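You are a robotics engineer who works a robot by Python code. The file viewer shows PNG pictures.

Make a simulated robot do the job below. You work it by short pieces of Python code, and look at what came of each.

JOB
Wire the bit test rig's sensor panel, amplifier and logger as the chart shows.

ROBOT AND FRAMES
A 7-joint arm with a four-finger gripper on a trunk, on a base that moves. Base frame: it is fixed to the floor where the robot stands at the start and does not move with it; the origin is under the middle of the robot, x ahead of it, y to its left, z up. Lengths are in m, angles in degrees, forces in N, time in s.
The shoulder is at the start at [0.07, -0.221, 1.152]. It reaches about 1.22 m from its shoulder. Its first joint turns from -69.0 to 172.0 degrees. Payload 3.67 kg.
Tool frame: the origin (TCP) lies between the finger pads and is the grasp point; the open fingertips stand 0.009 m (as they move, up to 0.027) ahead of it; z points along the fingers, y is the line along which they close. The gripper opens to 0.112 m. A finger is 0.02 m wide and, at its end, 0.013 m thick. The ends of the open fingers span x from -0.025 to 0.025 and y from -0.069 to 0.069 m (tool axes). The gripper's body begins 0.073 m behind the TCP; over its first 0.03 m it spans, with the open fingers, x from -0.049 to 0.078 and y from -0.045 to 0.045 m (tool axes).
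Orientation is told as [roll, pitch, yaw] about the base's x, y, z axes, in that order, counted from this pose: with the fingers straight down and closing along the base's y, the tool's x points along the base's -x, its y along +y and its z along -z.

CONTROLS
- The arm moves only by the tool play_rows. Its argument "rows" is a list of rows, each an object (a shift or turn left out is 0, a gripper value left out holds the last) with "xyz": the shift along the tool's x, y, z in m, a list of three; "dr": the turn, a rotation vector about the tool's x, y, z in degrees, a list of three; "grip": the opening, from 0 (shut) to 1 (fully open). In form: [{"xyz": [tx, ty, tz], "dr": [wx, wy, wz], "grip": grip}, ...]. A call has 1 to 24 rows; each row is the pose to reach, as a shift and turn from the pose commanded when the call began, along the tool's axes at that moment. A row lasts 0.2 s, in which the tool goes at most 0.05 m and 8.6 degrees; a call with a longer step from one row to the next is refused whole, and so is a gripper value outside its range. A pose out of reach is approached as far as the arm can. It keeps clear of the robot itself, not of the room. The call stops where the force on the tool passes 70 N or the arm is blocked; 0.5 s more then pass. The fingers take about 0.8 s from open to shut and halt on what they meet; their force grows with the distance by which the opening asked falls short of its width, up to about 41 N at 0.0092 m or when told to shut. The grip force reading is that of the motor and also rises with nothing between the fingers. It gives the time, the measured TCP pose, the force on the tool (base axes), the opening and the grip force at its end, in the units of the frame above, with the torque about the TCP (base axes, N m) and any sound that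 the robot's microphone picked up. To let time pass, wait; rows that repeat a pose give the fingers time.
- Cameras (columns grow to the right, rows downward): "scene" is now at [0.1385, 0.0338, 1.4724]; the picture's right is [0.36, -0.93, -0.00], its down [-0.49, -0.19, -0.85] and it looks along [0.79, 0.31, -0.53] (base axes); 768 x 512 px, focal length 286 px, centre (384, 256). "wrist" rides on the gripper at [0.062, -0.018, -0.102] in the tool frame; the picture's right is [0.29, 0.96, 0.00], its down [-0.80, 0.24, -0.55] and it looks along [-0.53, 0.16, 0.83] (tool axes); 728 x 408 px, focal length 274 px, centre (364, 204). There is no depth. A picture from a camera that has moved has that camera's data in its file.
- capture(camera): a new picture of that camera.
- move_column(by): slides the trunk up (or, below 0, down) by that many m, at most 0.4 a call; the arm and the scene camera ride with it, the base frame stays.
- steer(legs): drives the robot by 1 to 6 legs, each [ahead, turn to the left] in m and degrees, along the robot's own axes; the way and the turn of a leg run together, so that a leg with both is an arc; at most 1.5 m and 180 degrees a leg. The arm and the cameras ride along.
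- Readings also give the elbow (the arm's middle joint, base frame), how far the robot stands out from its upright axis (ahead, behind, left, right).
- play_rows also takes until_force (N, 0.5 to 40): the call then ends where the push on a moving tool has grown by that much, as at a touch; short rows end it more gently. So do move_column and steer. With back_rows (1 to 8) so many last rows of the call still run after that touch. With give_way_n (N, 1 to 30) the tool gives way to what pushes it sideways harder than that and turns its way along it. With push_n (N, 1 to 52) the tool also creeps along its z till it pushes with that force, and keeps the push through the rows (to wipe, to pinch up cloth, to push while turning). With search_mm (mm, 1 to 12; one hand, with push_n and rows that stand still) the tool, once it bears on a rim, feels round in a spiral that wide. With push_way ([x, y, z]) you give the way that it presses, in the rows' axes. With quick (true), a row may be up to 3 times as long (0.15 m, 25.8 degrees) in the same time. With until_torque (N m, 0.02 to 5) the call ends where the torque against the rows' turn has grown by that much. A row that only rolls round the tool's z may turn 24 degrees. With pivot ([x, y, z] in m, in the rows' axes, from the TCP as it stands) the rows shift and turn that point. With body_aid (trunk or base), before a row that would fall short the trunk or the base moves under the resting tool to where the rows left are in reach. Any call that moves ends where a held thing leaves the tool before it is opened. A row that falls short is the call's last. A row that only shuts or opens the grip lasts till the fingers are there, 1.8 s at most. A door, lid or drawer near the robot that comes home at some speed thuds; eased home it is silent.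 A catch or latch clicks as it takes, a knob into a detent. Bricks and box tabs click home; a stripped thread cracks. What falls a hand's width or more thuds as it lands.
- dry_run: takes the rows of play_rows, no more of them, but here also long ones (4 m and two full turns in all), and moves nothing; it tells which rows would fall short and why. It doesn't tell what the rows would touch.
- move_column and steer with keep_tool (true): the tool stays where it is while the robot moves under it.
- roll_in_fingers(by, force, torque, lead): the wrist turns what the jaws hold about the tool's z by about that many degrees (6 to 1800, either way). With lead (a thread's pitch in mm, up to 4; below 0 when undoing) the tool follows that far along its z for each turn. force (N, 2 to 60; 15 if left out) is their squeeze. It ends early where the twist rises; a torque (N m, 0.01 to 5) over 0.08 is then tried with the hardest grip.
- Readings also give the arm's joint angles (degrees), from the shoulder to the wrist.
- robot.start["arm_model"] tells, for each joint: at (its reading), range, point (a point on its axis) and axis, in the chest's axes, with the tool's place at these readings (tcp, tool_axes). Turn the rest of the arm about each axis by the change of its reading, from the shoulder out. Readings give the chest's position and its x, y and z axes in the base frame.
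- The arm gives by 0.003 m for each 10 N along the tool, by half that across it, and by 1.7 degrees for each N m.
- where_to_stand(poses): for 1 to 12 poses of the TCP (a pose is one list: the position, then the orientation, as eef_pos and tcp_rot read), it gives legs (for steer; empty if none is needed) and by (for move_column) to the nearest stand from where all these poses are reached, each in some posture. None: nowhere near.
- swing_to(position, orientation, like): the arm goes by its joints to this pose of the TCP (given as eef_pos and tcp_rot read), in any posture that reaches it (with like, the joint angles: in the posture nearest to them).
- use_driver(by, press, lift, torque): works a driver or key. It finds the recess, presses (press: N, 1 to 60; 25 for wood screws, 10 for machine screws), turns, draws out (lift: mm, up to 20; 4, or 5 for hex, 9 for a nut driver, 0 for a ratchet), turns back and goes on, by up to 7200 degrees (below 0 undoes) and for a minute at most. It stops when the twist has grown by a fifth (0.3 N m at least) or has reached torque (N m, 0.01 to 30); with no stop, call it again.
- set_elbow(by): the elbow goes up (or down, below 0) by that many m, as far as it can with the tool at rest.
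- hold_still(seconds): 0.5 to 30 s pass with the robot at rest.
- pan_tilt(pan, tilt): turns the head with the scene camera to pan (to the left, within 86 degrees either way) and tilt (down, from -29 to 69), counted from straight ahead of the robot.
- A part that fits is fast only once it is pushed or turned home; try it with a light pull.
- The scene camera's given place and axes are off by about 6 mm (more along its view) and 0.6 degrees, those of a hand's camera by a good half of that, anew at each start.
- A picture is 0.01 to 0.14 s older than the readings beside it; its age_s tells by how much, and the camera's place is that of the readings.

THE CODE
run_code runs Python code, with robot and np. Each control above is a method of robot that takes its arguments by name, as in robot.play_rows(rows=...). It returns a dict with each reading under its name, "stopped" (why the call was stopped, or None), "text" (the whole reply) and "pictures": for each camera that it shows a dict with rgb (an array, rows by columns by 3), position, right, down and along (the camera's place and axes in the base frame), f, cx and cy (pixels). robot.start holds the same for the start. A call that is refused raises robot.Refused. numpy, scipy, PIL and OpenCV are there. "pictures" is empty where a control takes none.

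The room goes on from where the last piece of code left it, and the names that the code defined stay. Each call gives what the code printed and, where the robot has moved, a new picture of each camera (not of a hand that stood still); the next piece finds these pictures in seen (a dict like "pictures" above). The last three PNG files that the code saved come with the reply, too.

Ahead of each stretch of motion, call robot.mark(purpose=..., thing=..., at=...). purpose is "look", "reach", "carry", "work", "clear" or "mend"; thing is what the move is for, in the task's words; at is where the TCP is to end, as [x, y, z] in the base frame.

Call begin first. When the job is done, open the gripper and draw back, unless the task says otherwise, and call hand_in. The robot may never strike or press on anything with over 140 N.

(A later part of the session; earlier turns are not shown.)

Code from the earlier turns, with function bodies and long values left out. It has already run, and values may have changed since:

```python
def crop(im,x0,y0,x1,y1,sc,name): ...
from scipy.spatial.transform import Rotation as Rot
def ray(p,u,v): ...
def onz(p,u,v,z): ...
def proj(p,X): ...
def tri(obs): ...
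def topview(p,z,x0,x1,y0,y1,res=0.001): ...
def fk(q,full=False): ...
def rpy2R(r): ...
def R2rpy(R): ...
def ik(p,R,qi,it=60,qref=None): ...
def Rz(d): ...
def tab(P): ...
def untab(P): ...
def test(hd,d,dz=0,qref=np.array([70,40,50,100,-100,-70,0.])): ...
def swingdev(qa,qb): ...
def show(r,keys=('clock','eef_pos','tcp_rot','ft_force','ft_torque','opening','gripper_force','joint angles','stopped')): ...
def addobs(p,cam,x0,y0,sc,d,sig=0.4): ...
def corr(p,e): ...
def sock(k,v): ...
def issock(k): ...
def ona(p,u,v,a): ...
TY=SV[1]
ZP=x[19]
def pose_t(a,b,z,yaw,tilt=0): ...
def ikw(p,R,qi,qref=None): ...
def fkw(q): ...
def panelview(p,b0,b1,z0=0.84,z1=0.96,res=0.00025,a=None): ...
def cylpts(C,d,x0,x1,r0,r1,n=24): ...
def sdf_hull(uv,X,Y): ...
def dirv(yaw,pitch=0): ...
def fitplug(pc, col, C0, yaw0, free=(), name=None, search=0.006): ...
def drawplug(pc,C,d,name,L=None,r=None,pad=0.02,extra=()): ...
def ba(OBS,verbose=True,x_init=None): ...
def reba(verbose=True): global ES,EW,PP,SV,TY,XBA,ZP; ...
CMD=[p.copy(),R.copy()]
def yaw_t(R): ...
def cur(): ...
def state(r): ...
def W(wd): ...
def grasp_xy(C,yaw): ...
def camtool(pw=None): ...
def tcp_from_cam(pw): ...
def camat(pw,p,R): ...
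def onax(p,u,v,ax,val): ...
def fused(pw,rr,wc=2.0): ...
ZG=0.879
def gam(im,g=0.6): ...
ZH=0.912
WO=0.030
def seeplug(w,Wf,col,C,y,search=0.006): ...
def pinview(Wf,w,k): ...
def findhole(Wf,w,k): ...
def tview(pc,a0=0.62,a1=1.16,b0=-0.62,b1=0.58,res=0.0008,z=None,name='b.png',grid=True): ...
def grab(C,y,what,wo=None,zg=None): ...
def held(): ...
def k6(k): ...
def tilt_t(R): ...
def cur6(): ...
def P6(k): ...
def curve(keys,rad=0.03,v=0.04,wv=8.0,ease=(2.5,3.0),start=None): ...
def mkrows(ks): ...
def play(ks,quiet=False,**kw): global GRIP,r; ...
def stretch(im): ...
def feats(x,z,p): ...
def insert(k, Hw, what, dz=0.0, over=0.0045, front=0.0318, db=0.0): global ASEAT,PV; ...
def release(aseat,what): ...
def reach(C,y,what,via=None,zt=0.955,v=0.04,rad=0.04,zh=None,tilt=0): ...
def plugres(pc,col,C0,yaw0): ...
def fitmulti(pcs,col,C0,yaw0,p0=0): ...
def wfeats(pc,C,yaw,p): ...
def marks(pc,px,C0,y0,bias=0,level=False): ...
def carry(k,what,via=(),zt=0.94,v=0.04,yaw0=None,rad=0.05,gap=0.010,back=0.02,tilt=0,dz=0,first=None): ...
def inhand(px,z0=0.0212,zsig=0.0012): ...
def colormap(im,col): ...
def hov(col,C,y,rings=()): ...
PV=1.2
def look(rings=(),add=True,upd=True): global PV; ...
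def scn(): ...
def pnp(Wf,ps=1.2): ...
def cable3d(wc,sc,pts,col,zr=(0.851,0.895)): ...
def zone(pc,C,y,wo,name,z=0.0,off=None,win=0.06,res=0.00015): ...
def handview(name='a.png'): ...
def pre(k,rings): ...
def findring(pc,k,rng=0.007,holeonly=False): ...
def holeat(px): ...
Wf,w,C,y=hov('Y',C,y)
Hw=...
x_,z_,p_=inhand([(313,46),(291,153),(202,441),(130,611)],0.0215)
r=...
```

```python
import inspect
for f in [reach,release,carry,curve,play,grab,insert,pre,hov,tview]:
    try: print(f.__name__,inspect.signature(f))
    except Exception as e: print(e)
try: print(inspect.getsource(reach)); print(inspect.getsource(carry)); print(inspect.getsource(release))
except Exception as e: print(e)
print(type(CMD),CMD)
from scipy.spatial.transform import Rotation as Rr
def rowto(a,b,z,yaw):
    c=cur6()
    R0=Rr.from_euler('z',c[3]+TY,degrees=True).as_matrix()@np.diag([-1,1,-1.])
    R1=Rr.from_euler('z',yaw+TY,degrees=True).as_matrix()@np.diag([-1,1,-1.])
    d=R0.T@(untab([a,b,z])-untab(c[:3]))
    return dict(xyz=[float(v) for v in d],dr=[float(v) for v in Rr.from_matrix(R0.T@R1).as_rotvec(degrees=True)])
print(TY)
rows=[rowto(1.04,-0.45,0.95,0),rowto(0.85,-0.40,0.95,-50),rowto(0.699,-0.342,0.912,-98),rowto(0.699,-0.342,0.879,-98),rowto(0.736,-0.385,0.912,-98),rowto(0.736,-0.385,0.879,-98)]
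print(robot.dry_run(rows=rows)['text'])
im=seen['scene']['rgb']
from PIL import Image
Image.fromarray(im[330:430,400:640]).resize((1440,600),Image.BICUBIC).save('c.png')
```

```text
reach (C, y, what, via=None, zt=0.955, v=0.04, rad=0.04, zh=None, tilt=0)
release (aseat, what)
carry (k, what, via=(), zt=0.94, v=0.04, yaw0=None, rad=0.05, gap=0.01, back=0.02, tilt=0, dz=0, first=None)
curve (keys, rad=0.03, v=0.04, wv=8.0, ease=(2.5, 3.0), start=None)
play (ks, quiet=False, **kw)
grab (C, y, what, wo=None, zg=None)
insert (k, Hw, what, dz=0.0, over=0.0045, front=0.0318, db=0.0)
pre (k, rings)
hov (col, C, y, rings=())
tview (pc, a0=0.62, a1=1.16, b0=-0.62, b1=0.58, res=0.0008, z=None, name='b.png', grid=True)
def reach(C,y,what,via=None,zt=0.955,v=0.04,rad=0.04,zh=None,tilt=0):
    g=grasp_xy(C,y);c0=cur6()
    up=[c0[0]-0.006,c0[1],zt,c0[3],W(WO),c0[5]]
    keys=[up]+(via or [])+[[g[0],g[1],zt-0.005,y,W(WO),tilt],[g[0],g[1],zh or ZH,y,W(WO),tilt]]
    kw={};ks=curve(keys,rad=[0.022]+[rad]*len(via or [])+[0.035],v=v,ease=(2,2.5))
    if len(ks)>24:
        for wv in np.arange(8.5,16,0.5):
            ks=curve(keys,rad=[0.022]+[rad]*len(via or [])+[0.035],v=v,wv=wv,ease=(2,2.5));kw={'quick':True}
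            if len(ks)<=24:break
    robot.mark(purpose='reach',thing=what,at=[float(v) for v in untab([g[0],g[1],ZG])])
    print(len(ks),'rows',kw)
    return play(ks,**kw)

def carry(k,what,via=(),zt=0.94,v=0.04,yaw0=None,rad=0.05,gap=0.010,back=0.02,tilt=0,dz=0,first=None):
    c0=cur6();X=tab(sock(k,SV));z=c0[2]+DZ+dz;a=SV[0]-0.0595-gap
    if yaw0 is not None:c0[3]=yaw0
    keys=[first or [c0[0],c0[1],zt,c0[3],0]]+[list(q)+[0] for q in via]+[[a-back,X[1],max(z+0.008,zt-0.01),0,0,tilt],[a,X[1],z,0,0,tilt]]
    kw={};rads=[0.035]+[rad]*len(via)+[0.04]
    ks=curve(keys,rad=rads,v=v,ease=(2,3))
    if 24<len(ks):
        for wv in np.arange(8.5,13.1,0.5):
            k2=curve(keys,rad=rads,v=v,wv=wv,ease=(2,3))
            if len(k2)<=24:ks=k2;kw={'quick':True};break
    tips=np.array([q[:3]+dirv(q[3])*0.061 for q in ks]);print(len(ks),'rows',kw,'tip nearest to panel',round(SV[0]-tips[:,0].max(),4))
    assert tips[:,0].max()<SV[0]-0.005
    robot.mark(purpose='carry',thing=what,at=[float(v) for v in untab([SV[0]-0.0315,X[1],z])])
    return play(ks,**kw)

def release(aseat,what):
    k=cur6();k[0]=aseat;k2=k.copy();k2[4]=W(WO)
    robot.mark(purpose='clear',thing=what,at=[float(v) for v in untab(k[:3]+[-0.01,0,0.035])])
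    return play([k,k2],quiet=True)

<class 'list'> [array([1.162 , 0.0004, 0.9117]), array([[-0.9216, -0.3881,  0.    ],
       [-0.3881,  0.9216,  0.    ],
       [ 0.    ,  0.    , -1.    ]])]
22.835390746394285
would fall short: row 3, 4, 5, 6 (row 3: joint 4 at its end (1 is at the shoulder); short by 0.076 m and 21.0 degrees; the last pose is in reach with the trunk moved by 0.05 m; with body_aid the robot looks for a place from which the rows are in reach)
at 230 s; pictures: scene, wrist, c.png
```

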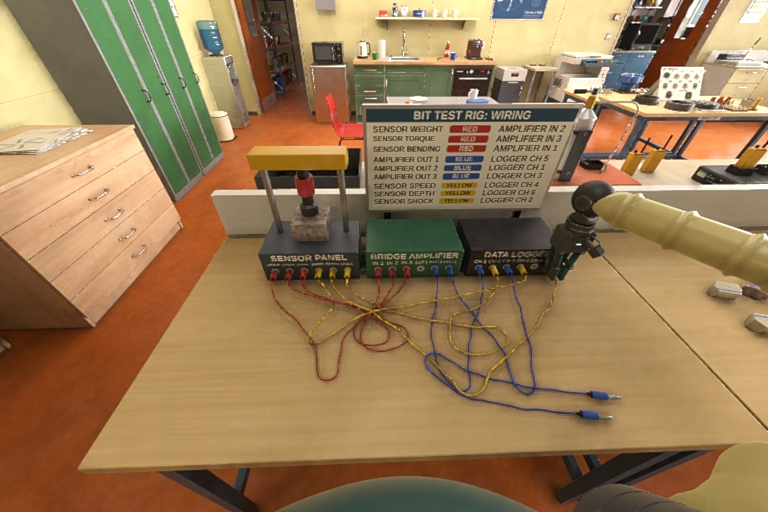

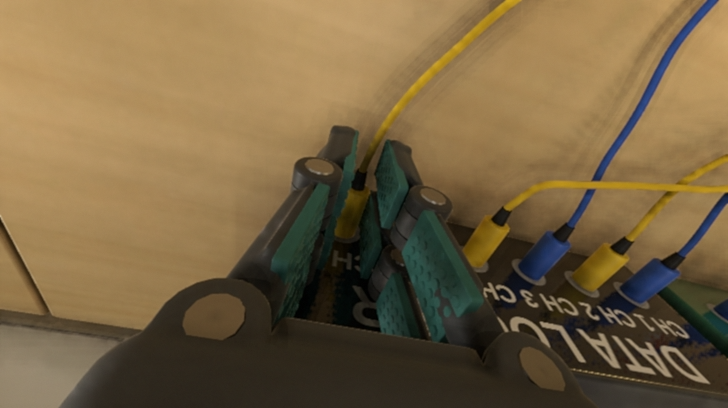

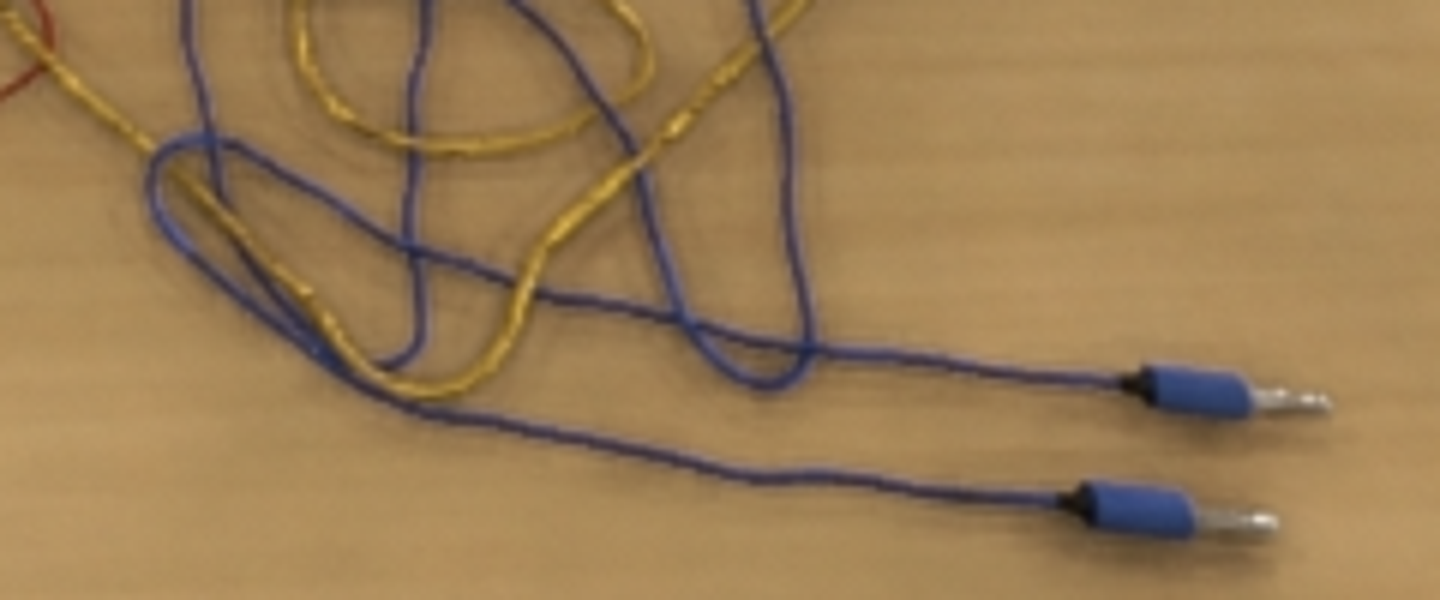

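```python
print(r['text'])
am=robot.start['arm_model']; print(am)
def pose(a,b,z,yaw):
    return [float(v) for v in untab([a,b,z])]+[0,0,float(yaw+TY)]
P=[pose(0.699,-0.342,0.95,-98),pose(0.699,-0.342,0.879,-98),pose(0.736,-0.385,0.95,-98),pose(0.736,-0.385,0.879,-98),pose(1.072,-0.067,0.912,0),pose(1.072,-0.409,0.912,0),pose(1.06,-0.409,0.955,0)]
print(robot.where_to_stand(poses=P))
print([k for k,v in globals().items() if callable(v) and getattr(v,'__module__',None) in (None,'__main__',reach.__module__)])
```

```text
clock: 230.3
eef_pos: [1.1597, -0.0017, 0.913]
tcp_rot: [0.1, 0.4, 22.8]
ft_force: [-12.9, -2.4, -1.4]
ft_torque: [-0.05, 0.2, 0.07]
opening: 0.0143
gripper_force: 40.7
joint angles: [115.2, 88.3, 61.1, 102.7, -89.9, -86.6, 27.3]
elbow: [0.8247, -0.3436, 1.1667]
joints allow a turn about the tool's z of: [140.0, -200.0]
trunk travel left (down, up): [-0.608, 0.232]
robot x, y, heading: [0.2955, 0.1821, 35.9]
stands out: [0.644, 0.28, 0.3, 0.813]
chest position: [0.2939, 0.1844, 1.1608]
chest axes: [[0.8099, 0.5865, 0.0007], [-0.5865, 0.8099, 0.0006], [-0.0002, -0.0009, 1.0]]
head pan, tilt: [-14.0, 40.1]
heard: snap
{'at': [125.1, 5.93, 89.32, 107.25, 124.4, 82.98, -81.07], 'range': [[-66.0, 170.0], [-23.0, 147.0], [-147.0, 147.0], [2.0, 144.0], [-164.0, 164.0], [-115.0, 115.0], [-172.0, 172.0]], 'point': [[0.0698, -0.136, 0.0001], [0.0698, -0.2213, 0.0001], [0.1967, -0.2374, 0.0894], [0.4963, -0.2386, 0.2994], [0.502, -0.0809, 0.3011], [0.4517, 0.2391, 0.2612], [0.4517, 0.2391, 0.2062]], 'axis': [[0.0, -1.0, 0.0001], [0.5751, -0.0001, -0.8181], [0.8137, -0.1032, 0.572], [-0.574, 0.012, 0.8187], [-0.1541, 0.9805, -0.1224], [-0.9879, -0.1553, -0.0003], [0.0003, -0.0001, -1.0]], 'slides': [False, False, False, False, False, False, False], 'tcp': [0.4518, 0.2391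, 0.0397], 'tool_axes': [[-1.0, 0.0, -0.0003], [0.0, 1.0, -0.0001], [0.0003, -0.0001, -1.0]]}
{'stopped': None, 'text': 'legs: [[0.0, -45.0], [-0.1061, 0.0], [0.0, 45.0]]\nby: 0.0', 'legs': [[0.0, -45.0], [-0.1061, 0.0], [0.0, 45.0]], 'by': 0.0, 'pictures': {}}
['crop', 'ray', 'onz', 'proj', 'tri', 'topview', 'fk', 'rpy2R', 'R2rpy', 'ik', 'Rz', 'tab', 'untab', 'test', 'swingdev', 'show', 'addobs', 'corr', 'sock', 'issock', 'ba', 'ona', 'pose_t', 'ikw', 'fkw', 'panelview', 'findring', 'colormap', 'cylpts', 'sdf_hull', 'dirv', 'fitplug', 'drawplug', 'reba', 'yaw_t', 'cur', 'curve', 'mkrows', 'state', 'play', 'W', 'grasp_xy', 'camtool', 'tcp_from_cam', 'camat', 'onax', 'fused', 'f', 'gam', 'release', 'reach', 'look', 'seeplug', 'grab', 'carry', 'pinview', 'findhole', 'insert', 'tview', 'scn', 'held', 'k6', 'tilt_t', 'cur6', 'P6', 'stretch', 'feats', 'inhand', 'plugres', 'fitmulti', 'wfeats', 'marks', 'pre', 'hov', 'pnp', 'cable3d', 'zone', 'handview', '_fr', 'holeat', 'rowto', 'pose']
at 230 s; pictures: scene, wrist
```

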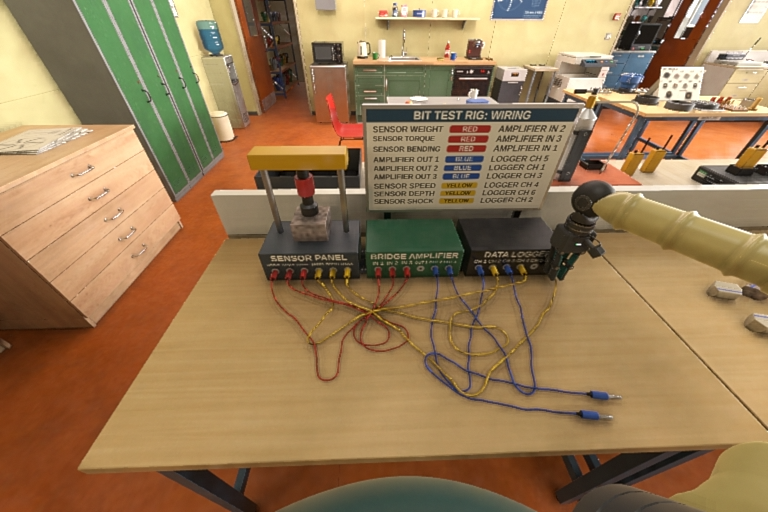

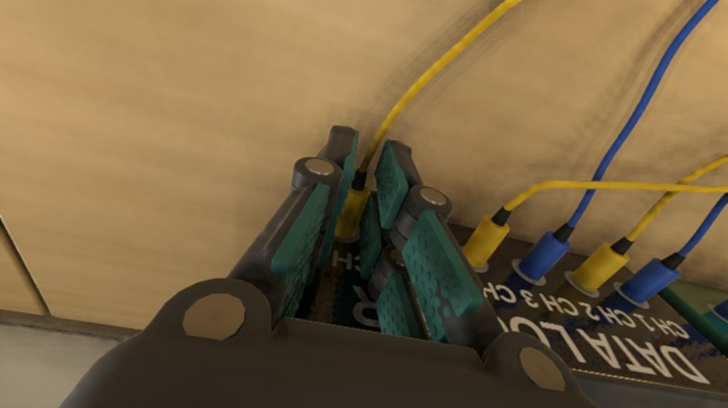

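```python
release(ASEAT-0.0005,'yellow plug in LOGGER CH 6')
c0=cur6()
r=play(curve([[c0[0]-0.004,c0[1],0.955,0,W(WO)],[c0[0]-0.035,c0[1],0.958,0,W(WO)]],rad=0.02,ease=(2,2)))
r0=r
if not r['stopped']:
    robot.mark(purpose='reach',thing='near plug of the last blue lead',at=[float(v) for v in untab([0.699,-0.342,ZG])])
    r=robot.steer(legs=[[-0.15,0]]); print(r['text'])
    x0,y0,h0=r0['robot x, y, heading'];x1,y1,h1=r['robot x, y, heading']
    Rd=Rot.from_euler('z',h1-h0,degrees=True).as_matrix()
    CMD[0]=Rd@(CMD[0]-[x0,y0,0])+[x1,y1,0];CMD[1]=Rd@CMD[1];PV+=2
    state(r);print(cur6());tview(scn(),name='b.png')
```

```text
t 233.1 tcp [ 1.0328 -0.4544  0.9565] yaw 0.1 tilt [-0.1  0.2] err mm [ 1.7 -3.9 -1.5] F [ 0.1 -0.5 -0.4] T [-0.04 -0.02 -0.01] open 0.0304 gf 0.0 q [119.3, 92.9, 63.9, 107.7, -90.3, -93.3, 28.2] elb [ 0.59 -0.65  1.15] stopped None
   > joints allow a turn about the tool's z of: [140.0, -200.0]
clock: 234.6
eef_pos: [1.0042, -0.1077, 0.9573]
tcp_rot: [0.1, 0.1, 22.8]
ft_force: [0.6, 0.6, -0.4]
ft_torque: [-0.04, 0.03, 0.01]
opening: 0.0304
gripper_force: 0.0
joint angles: [119.4, 92.8, 64.1, 108.3, -90.4, -93.6, 28.9]
elbow: [0.6707, -0.4547, 1.1488]
trunk travel left (down, up): [-0.609, 0.231]
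robot x, y, heading: [0.1746, 0.0939, 35.9]
stands out: [0.609, 0.28, 0.3, 0.822]
chest position: [0.175, 0.0913, 1.1621]
chest axes: [[0.8109, 0.5852, -0.0014], [-0.5852, 0.8109, 0.0055], [0.0044, -0.0037, 1.0]]
head pan, tilt: [-14.0, 40.1]
t 234.6 tcp [ 0.8837 -0.489   0.9573] yaw -0.0 tilt [-0.1  0.1] err mm [-1.7 -4.  -0.7] F [ 0.8  0.3 -0.4] T [-0.03  0.04  0.01] open 0.0304 gf 0.0 q [119.4, 92.8, 64.1, 108.3, -90.4, -93.6, 28.9] elb [ 0.44 -0.68  1.15] stopped None
[ 0.8854 -0.4849  0.958   0.      0.2679 -0.    ]
at 235 s; pictures: scene, wrist, b.png
```

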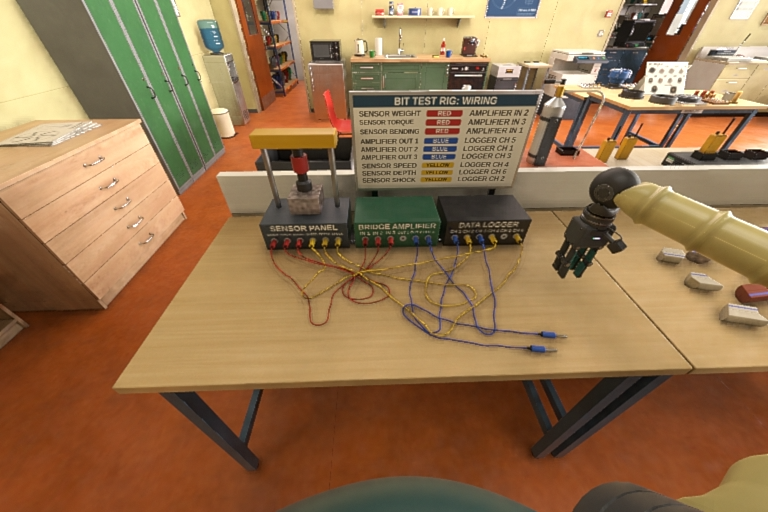

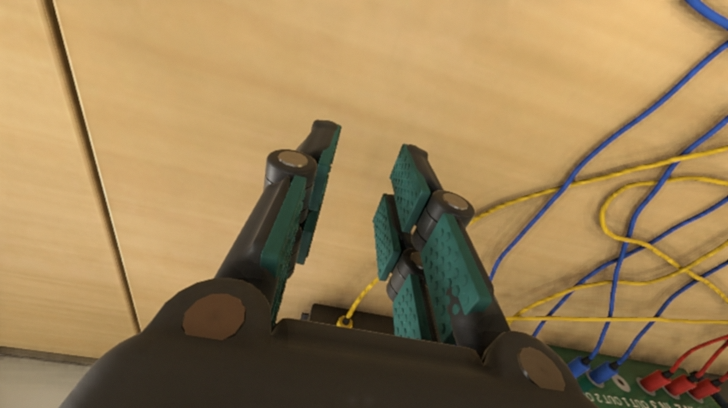

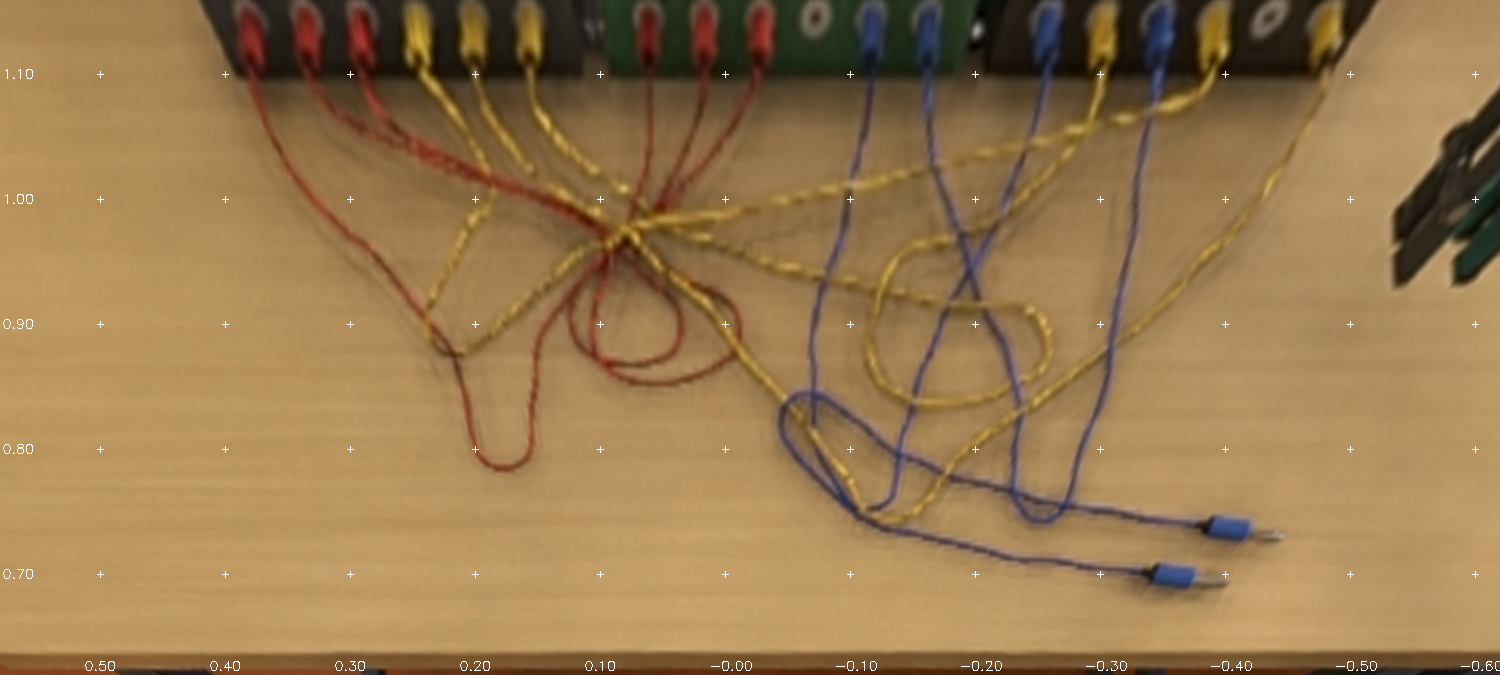

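```python
Wf,w=look()
rows=[rowto(0.699,-0.342,0.95,-98),rowto(0.699,-0.342,0.912,-98),rowto(0.699,-0.342,0.879,-98),rowto(0.72,-0.32,0.93,-90),rowto(0.85,-0.15,0.94,-30),rowto(1.07,-0.067,0.912,0)]
dr=robot.dry_run(rows=rows);print(dr['text'])
if 'would fall short' not in dr['text'] or 'none' in dr['text'].lower():
    C=untab([0.698,-0.356,ZP]); y=-98
    g=grasp_xy(C,y)
    ks=curve([[g[0],g[1],0.95,y,W(WO)],[g[0],g[1],ZH,y,W(WO)]],rad=0.035,v=0.04,ease=(2,2.5))
    robot.mark(purpose='reach',thing='near plug of the last blue lead',at=[float(v) for v in untab([g[0],g[1],ZG])])
    print(len(ks)); r=play(ks); Wf,w,C,y=hov('B',C,y); print(tab(C),y)
```

```text
cam-cmd [-2.9 -5.  -1.2] eef-cmd [-1.7 -4.  -0.7] rot cam-cmd [ 0.21 -0.1  -0.03]
every row is in reach
15
t 238.4 tcp [ 0.6998 -0.3395  0.9114] yaw -97.9 tilt [0.  0.2] err mm [-0.5  0.2 -0.6] F [0.7 0.3 0.5] T [ 0.    0.01 -0.02] open 0.0304 gf 0.1 q [117.9, 101.5, 61.0, 139.0, -94.7, -92.9, 149.6] elb [ 0.38 -0.69  1.11] stopped None
   > joints allow a turn about the tool's z of: [20.0, -320.0]
cam-cmd [-2.  -1.5  0.7] eef-cmd [-0.5  0.2 -0.6] rot cam-cmd [ 0.07 -0.02  0.14]
a.png x0,y0,sc 294 104 4
plug [ 0.6989 -0.3532  0.8584] -98.5 shift mm [0.9 2.8 0. ] in tool [-0.0131  0.0012  0.0536]
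[ 0.6991 -0.3531  0.8584] -98.5177359719951
at 238 s; pictures: scene, wrist, a.png, b.png
```

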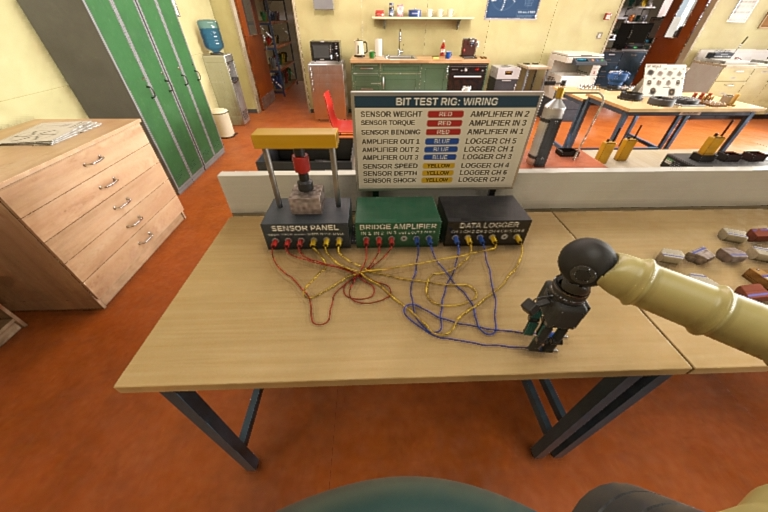

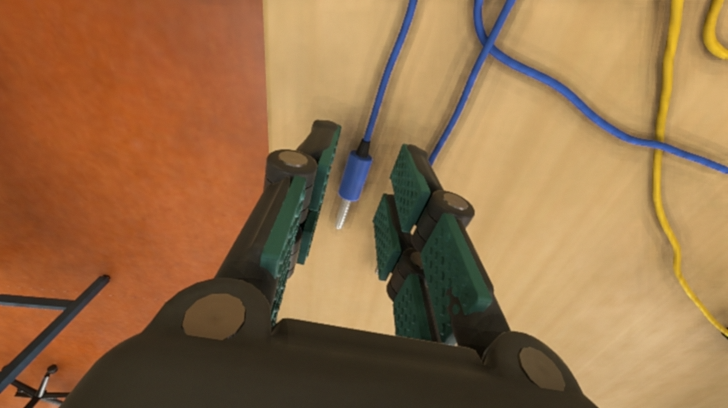

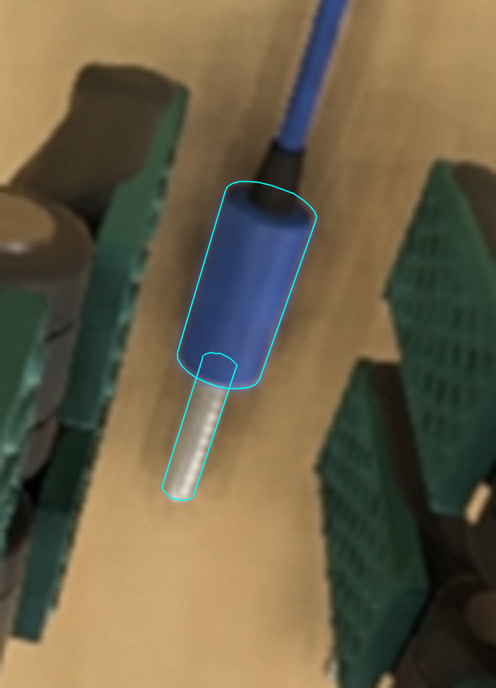

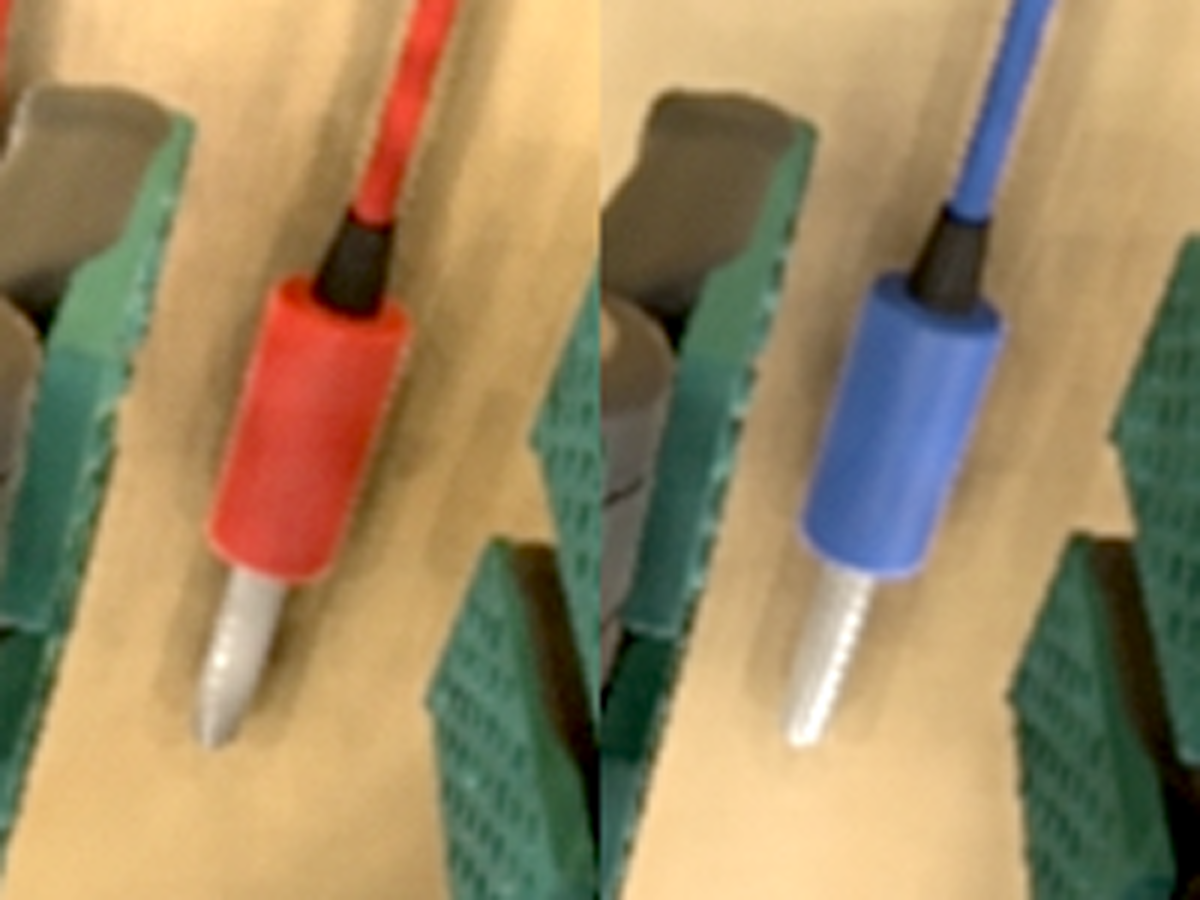

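```python
r=grab(C,y,'near plug of the last blue lead',wo=0.026,zg=ZG+0.0005)
if held():
    c0=cur6()
    r=carry('A4','blue plug to AMPLIFIER OUT 1',first=[c0[0]+0.004,c0[1]+0.004,0.945,c0[3],0],via=[[0.87,-0.245,0.96,-48]],zt=0.95,rad=0.12,v=0.04,back=0.03,dz=0.0005); Wf,w,Hw=pre('A4',['A4']); tview(scn(),name='c.png')
```

```text
t 240.3 tcp [ 0.7009 -0.3359  0.8791] yaw -98.4 tilt [0. 0.] err mm [-0.7  0.8 -0.4] F [-0.8  1.2  0. ] T [ 0.01 -0.03  0.  ] open 0.015 gf 40.8 q [115.8, 100.6, 57.7, 138.6, -98.1, -88.9, 150.7] elb [ 0.38 -0.69  1.11] stopped None
   > mean force: [-0.33, -0.03, -0.07]
   > joints allow a turn about the tool's z of: [20.0, -320.0]
17 rows {} tip nearest to panel 0.0085
t 244.2 tcp [ 1.0322 -0.0673  0.9115] yaw -0.2 tilt [0.2 0.3] err mm [ 0.7 -0.4 -0.2] F [ 0.6 -0.7  0.1] T [0.01 0.01 0.  ] open 0.015 gf 40.7 q [104.9, 47.0, 65.6, 95.3, -80.9, -75.6, 58.1] elb [ 0.75 -0.44  1.25] stopped None
   > joints allow a turn about the tool's z of: [110.0, -230.0]
cam-cmd [ 0.5 -0.6  1.3] eef-cmd [ 0.7 -0.4 -0.2] rot cam-cmd [ 0.26 -0.23 -0.1 ]
A4 0.7 [ 0.   0.8 -0.6]
hole px [285. 842.] area 4705 in tool [-0.0691  0.0009  0.0228]
hole from TCP [ 0.0692  0.0008 -0.0226] model [ 0.0692  0.0003 -0.0215]
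at 244 s; pictures: scene, wrist, b.png, c.png
```

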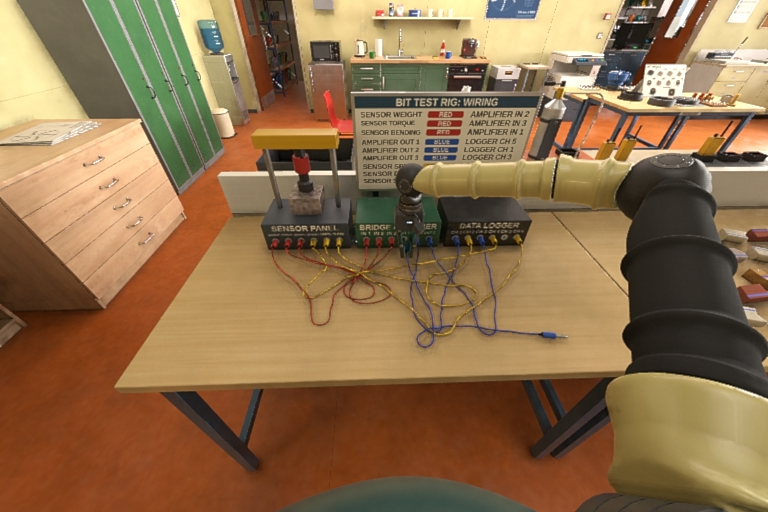

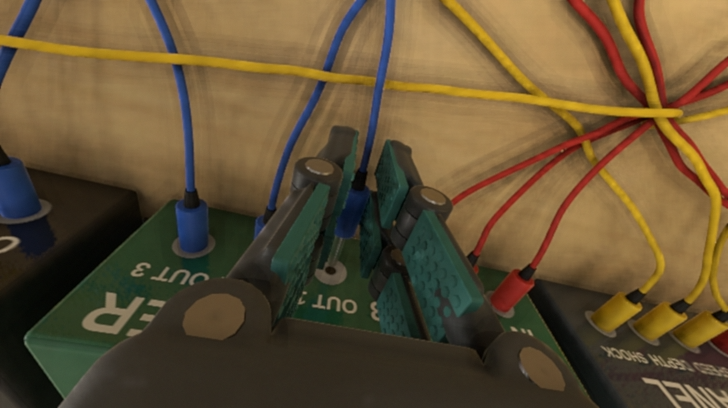

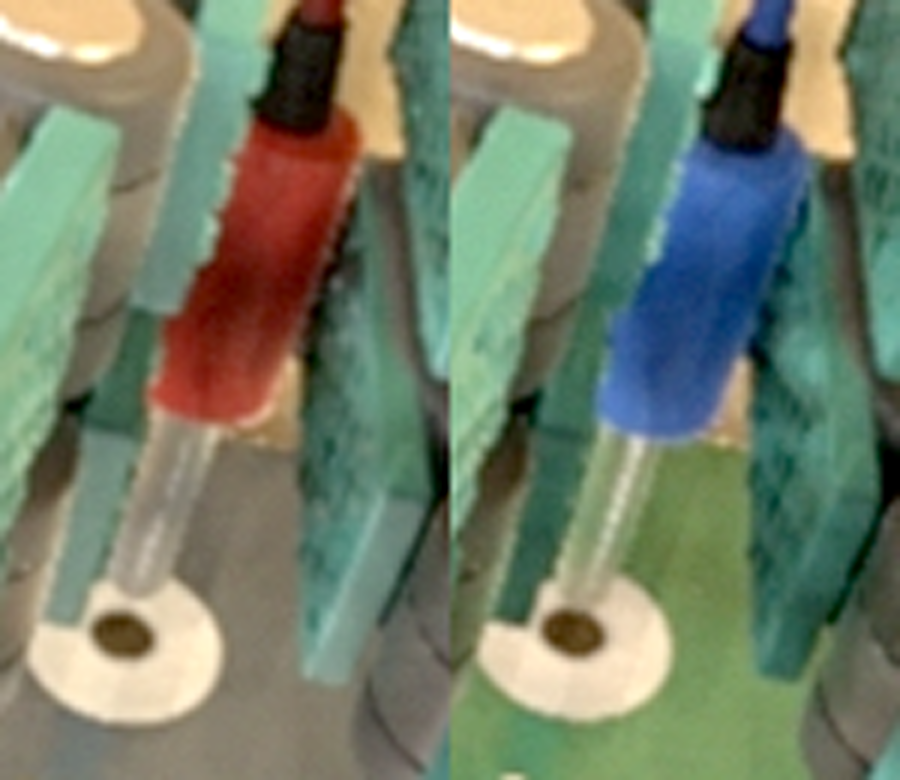

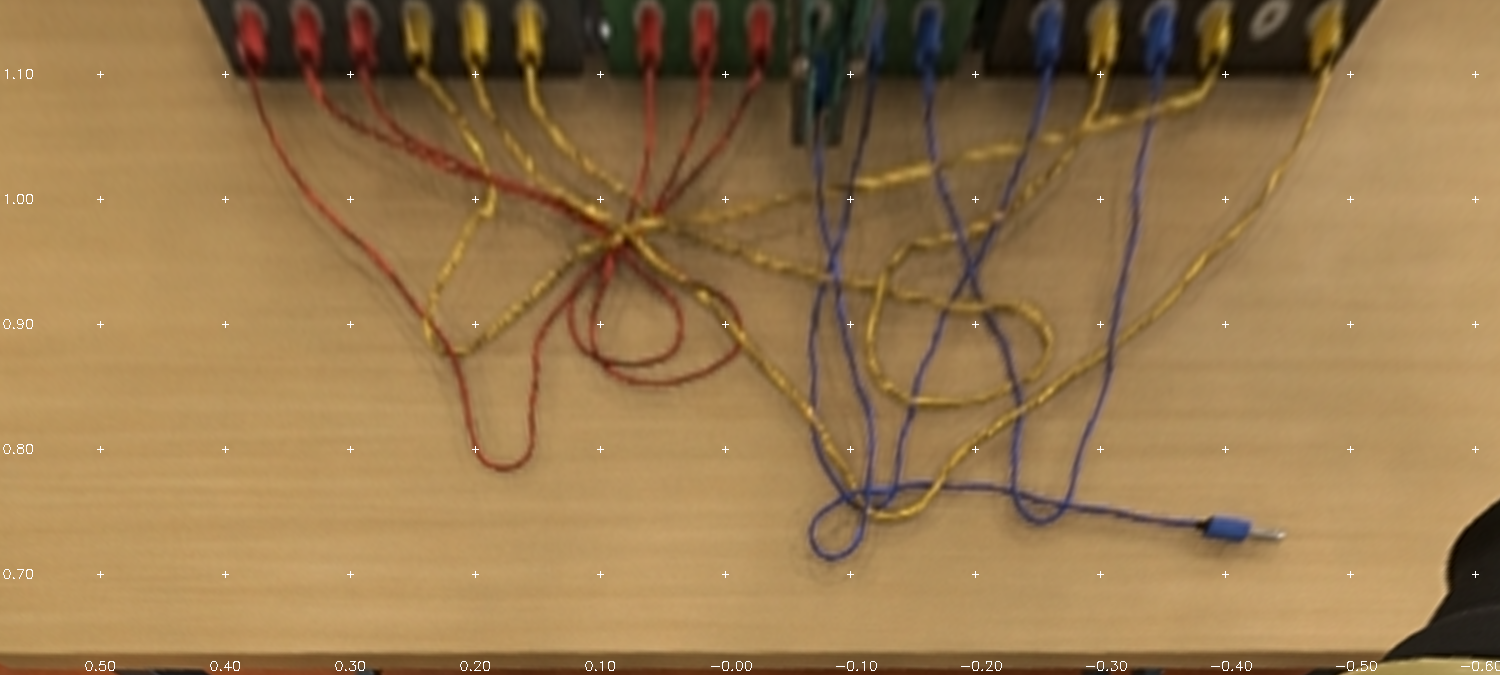

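```python
x_,z_,p_=inhand([(316,44),(293,150),(205,437),(132,607)],0.0215)
print(x_,z_,p_)
if abs(z_-0.0215)<0.003 and -0.020<x_<-0.013:
    r=insert('A4',Hw,'push the blue plug into AMPLIFIER OUT 1',dz=float(Hw[2]+z_)+0.0003,front=-x_+0.015,db=-0.0002); tview(scn(),name='b.png')
```

```text
x,z,pitch [-18.4375  21.3848  -0.0279] res [-0.7 -0.4 -0.  -0.1 -0.4  0.7 -0.1 -0.3 -0.1] tip -61.43745771529893 21.405776018164516
-0.018437462830398935 0.021384802258987694 -0.027946696023390335
t 247.3 tcp [ 1.0683 -0.067   0.912 ] yaw -0.1 tilt [-0.4  0.2] err mm [-3.6 -0.5  1. ] F [-9.3  0.3 -1.5] T [0.   0.26 0.05] open 0.015 gf 41.0 q [104.4, 44.4, 65.5, 88.7, -78.7, -76.2, 53.7] elb [ 0.77 -0.42  1.24] stopped None
   > joints allow a turn about the tool's z of: [120.0, -220.0]
   > heard: snap
at 247 s; pictures: scene, wrist, a.png, b.png
```

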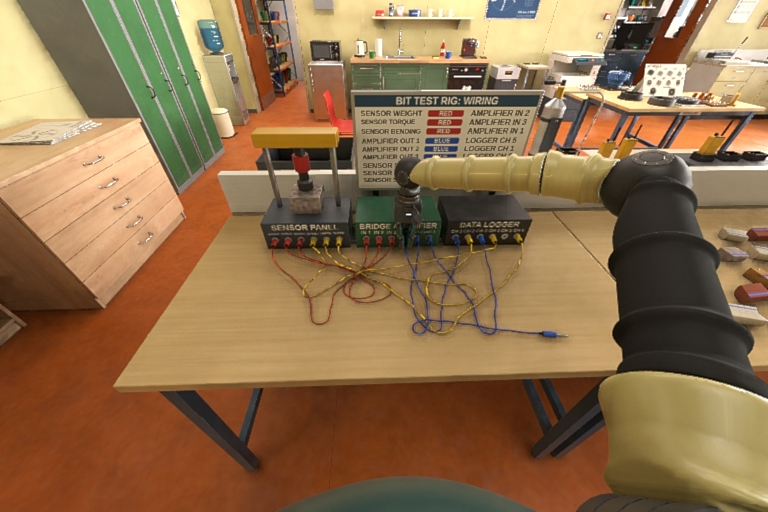

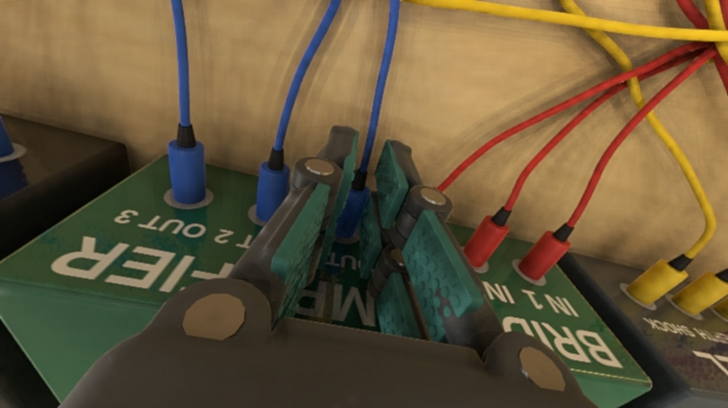

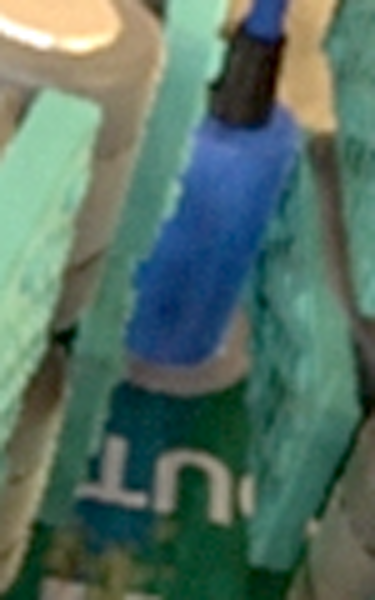

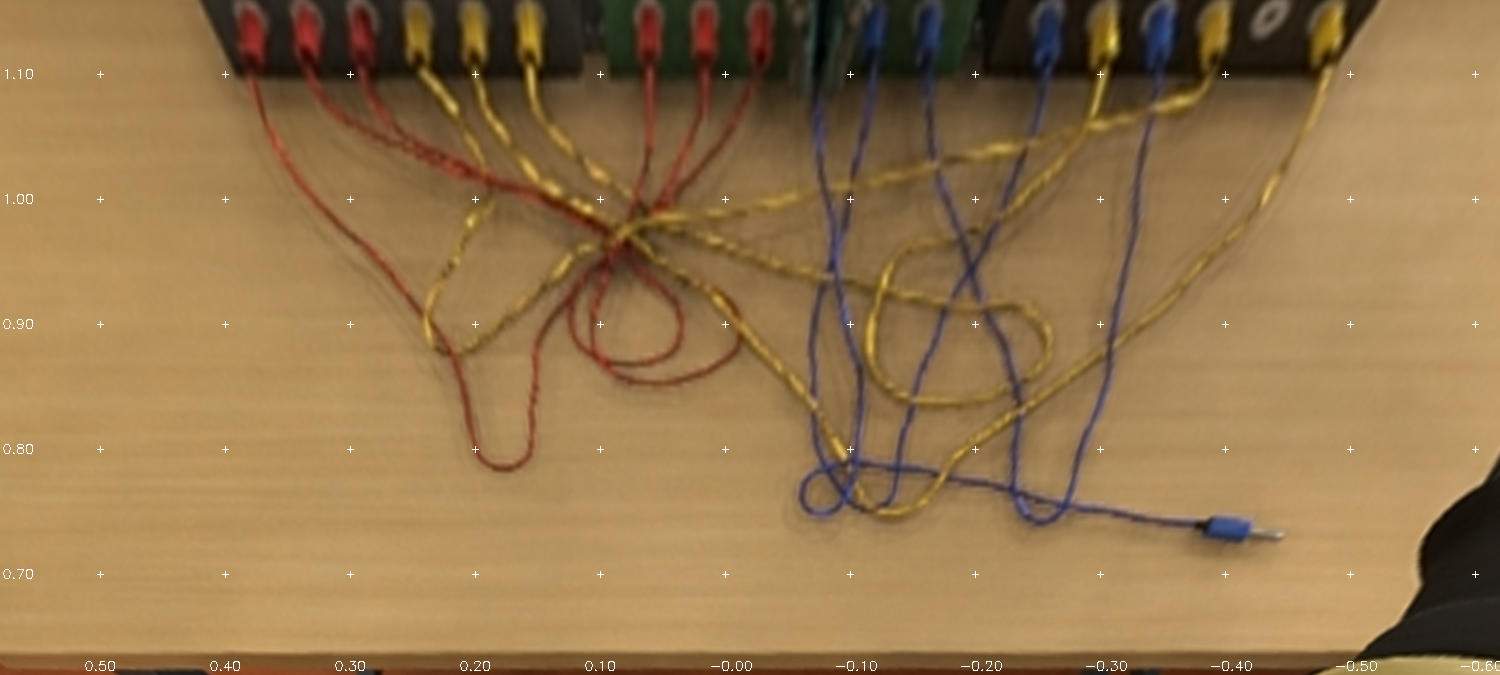

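```python
C=untab([0.737,-0.395,ZP]); y=-98
release(ASEAT-0.0005,'blue plug in AMPLIFIER OUT 1'); r=reach(C,y,'other plug of the OUT 1 blue lead',via=[[1.02,-0.085,0.957,-8,W(WO)]]); Wf,w,C,y=hov('B',C,y); print(tab(C),y)
```

```text
17 rows {}
t 252.1 tcp [ 0.7365 -0.3772  0.9095] yaw -98.3 tilt [0.  0.2] err mm [-2.8  1.5 -2.5] F [ 0.4 -0.5  0.1] T [ 0.01 -0.03 -0.01] open 0.0306 gf 0.0 q [118.3, 101.4, 61.2, 132.6, -94.6, -92.8, 143.6] elb [ 0.37 -0.69  1.11] stopped None
   > joints allow a turn about the tool's z of: [20.0, -310.0]
cam-cmd [-2.9  0.3 -0.9] eef-cmd [-2.8  1.5 -2.5] rot cam-cmd [ 0.06 -0.13 -0.16]
a.png x0,y0,sc 293 114 4
plug [ 0.7363 -0.3969  0.8584] -98.8 shift mm [-0.7 -1.9  0. ] in tool [-0.0189  0.0016  0.0524]
[ 0.7368 -0.397   0.8587] -98.76325266942763
at 252 s; pictures: scene, wrist, a.png, b.png
```

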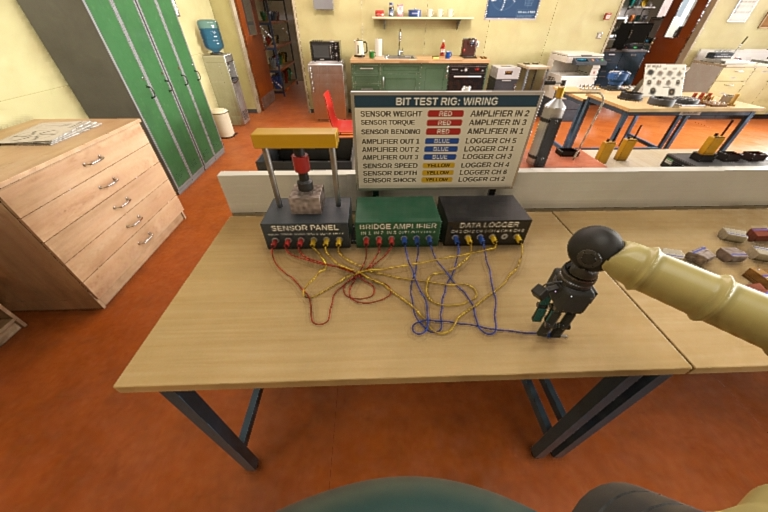

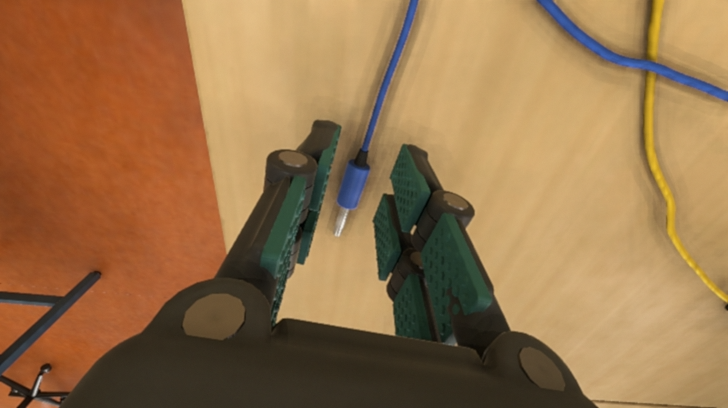

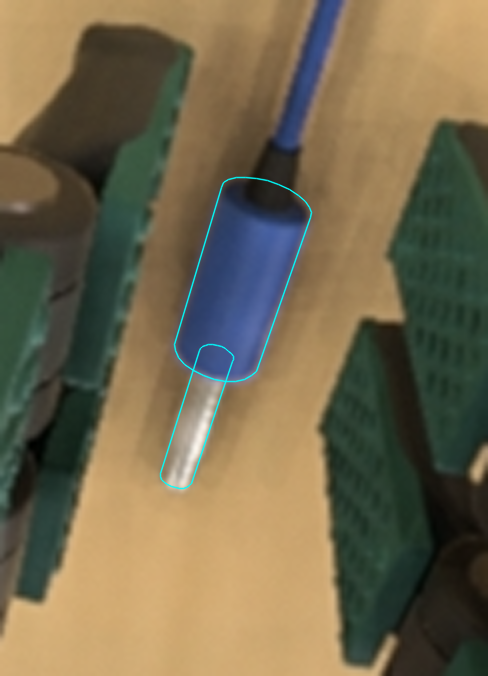

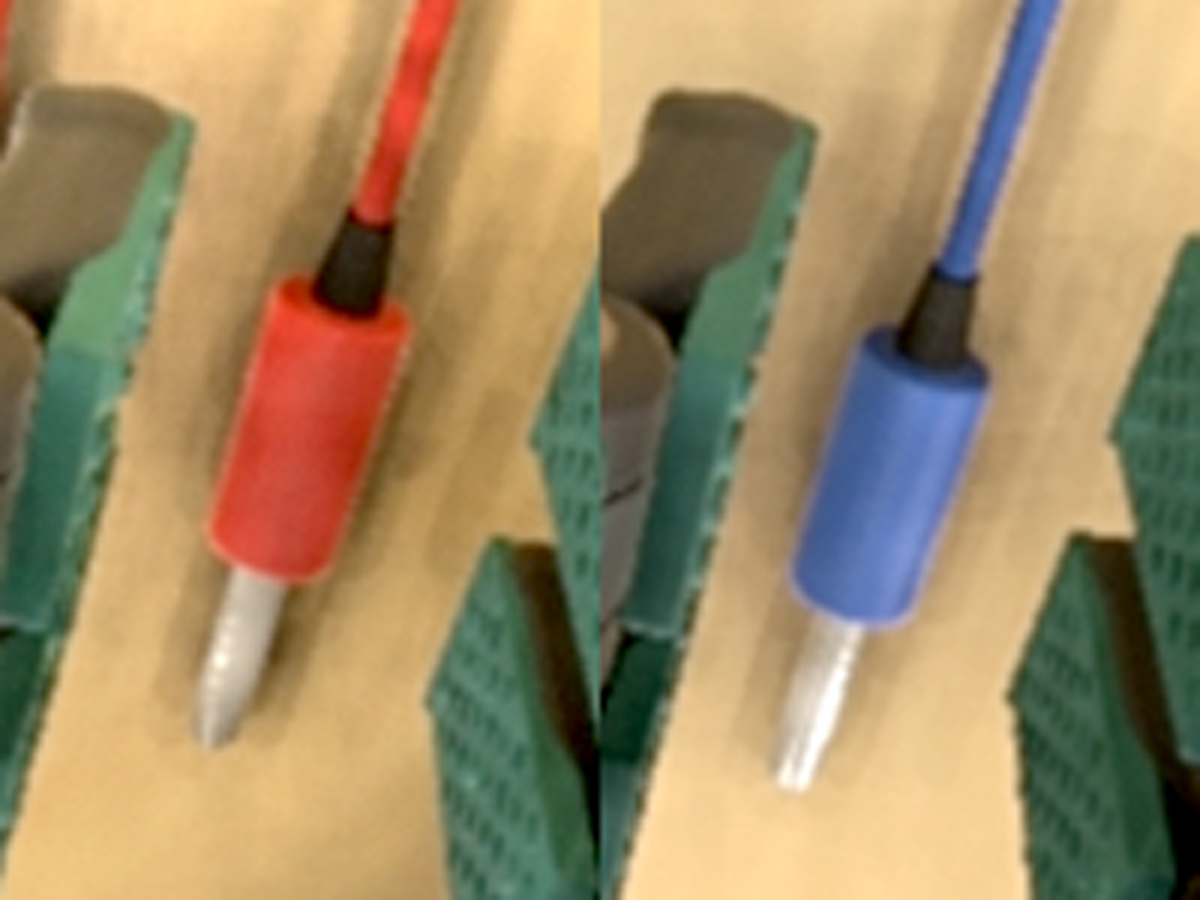

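```python
r=grab(C,y,'other plug of the OUT 1 blue lead',wo=0.026,zg=ZG+0.0005)
if held():
    c0=cur6()
    r=carry('L5','blue plug to LOGGER CH 5',first=[c0[0]+0.004,c0[1],0.935,c0[3],0],via=[[0.87,-0.39,0.94,-45]],zt=0.94,rad=0.10,v=0.035,back=0.03,dz=0.0005); Wf,w,Hw=pre('L5',['L5']); tview(scn(),name='c.png')
```

```text
t 253.9 tcp [ 0.739  -0.3813  0.8796] yaw -98.7 tilt [0.1 0.3] err mm [-0.2 -0.6  0.1] F [-0.  -0.9  0.8] T [-0.06 -0.03  0.02] open 0.0148 gf 40.7 q [116.7, 101.4, 58.5, 131.8, -97.2, -89.3, 143.5] elb [ 0.37 -0.69  1.11] stopped None
   > mean force: [0.13, 0.05, -0.34]
   > joints allow a turn about the tool's z of: [20.0, -310.0]
17 rows {} tip nearest to panel 0.0085
t 257.8 tcp [ 1.032  -0.4093  0.9146] yaw -0.0 tilt [0.3 0.1] err mm [ 0.5 -0.2  2.9] F [ 0.7  0.  -0.5] T [-0.01 -0.03 -0.02] open 0.0148 gf 40.7 q [112.1, 71.8, 58.9, 90.6, -83.3, -79.8, 29.3] elb [ 0.6  -0.61  1.22] stopped None
   > joints allow a turn about the tool's z of: [140.0, -200.0]
cam-cmd [-0.3 -0.9  2.4] eef-cmd [ 0.5 -0.2  2.9] rot cam-cmd [ 0.14 -0.32 -0.01]
L5 0.68 [-0.   1.2 -1.8]
hole px [292. 824.] area 4294 in tool [-0.0693  0.0013  0.0252]
hole from TCP [ 0.0694  0.0013 -0.0249] model [ 0.0694  0.0003 -0.0227]
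at 258 s; pictures: scene, wrist, b.png, c.png
```

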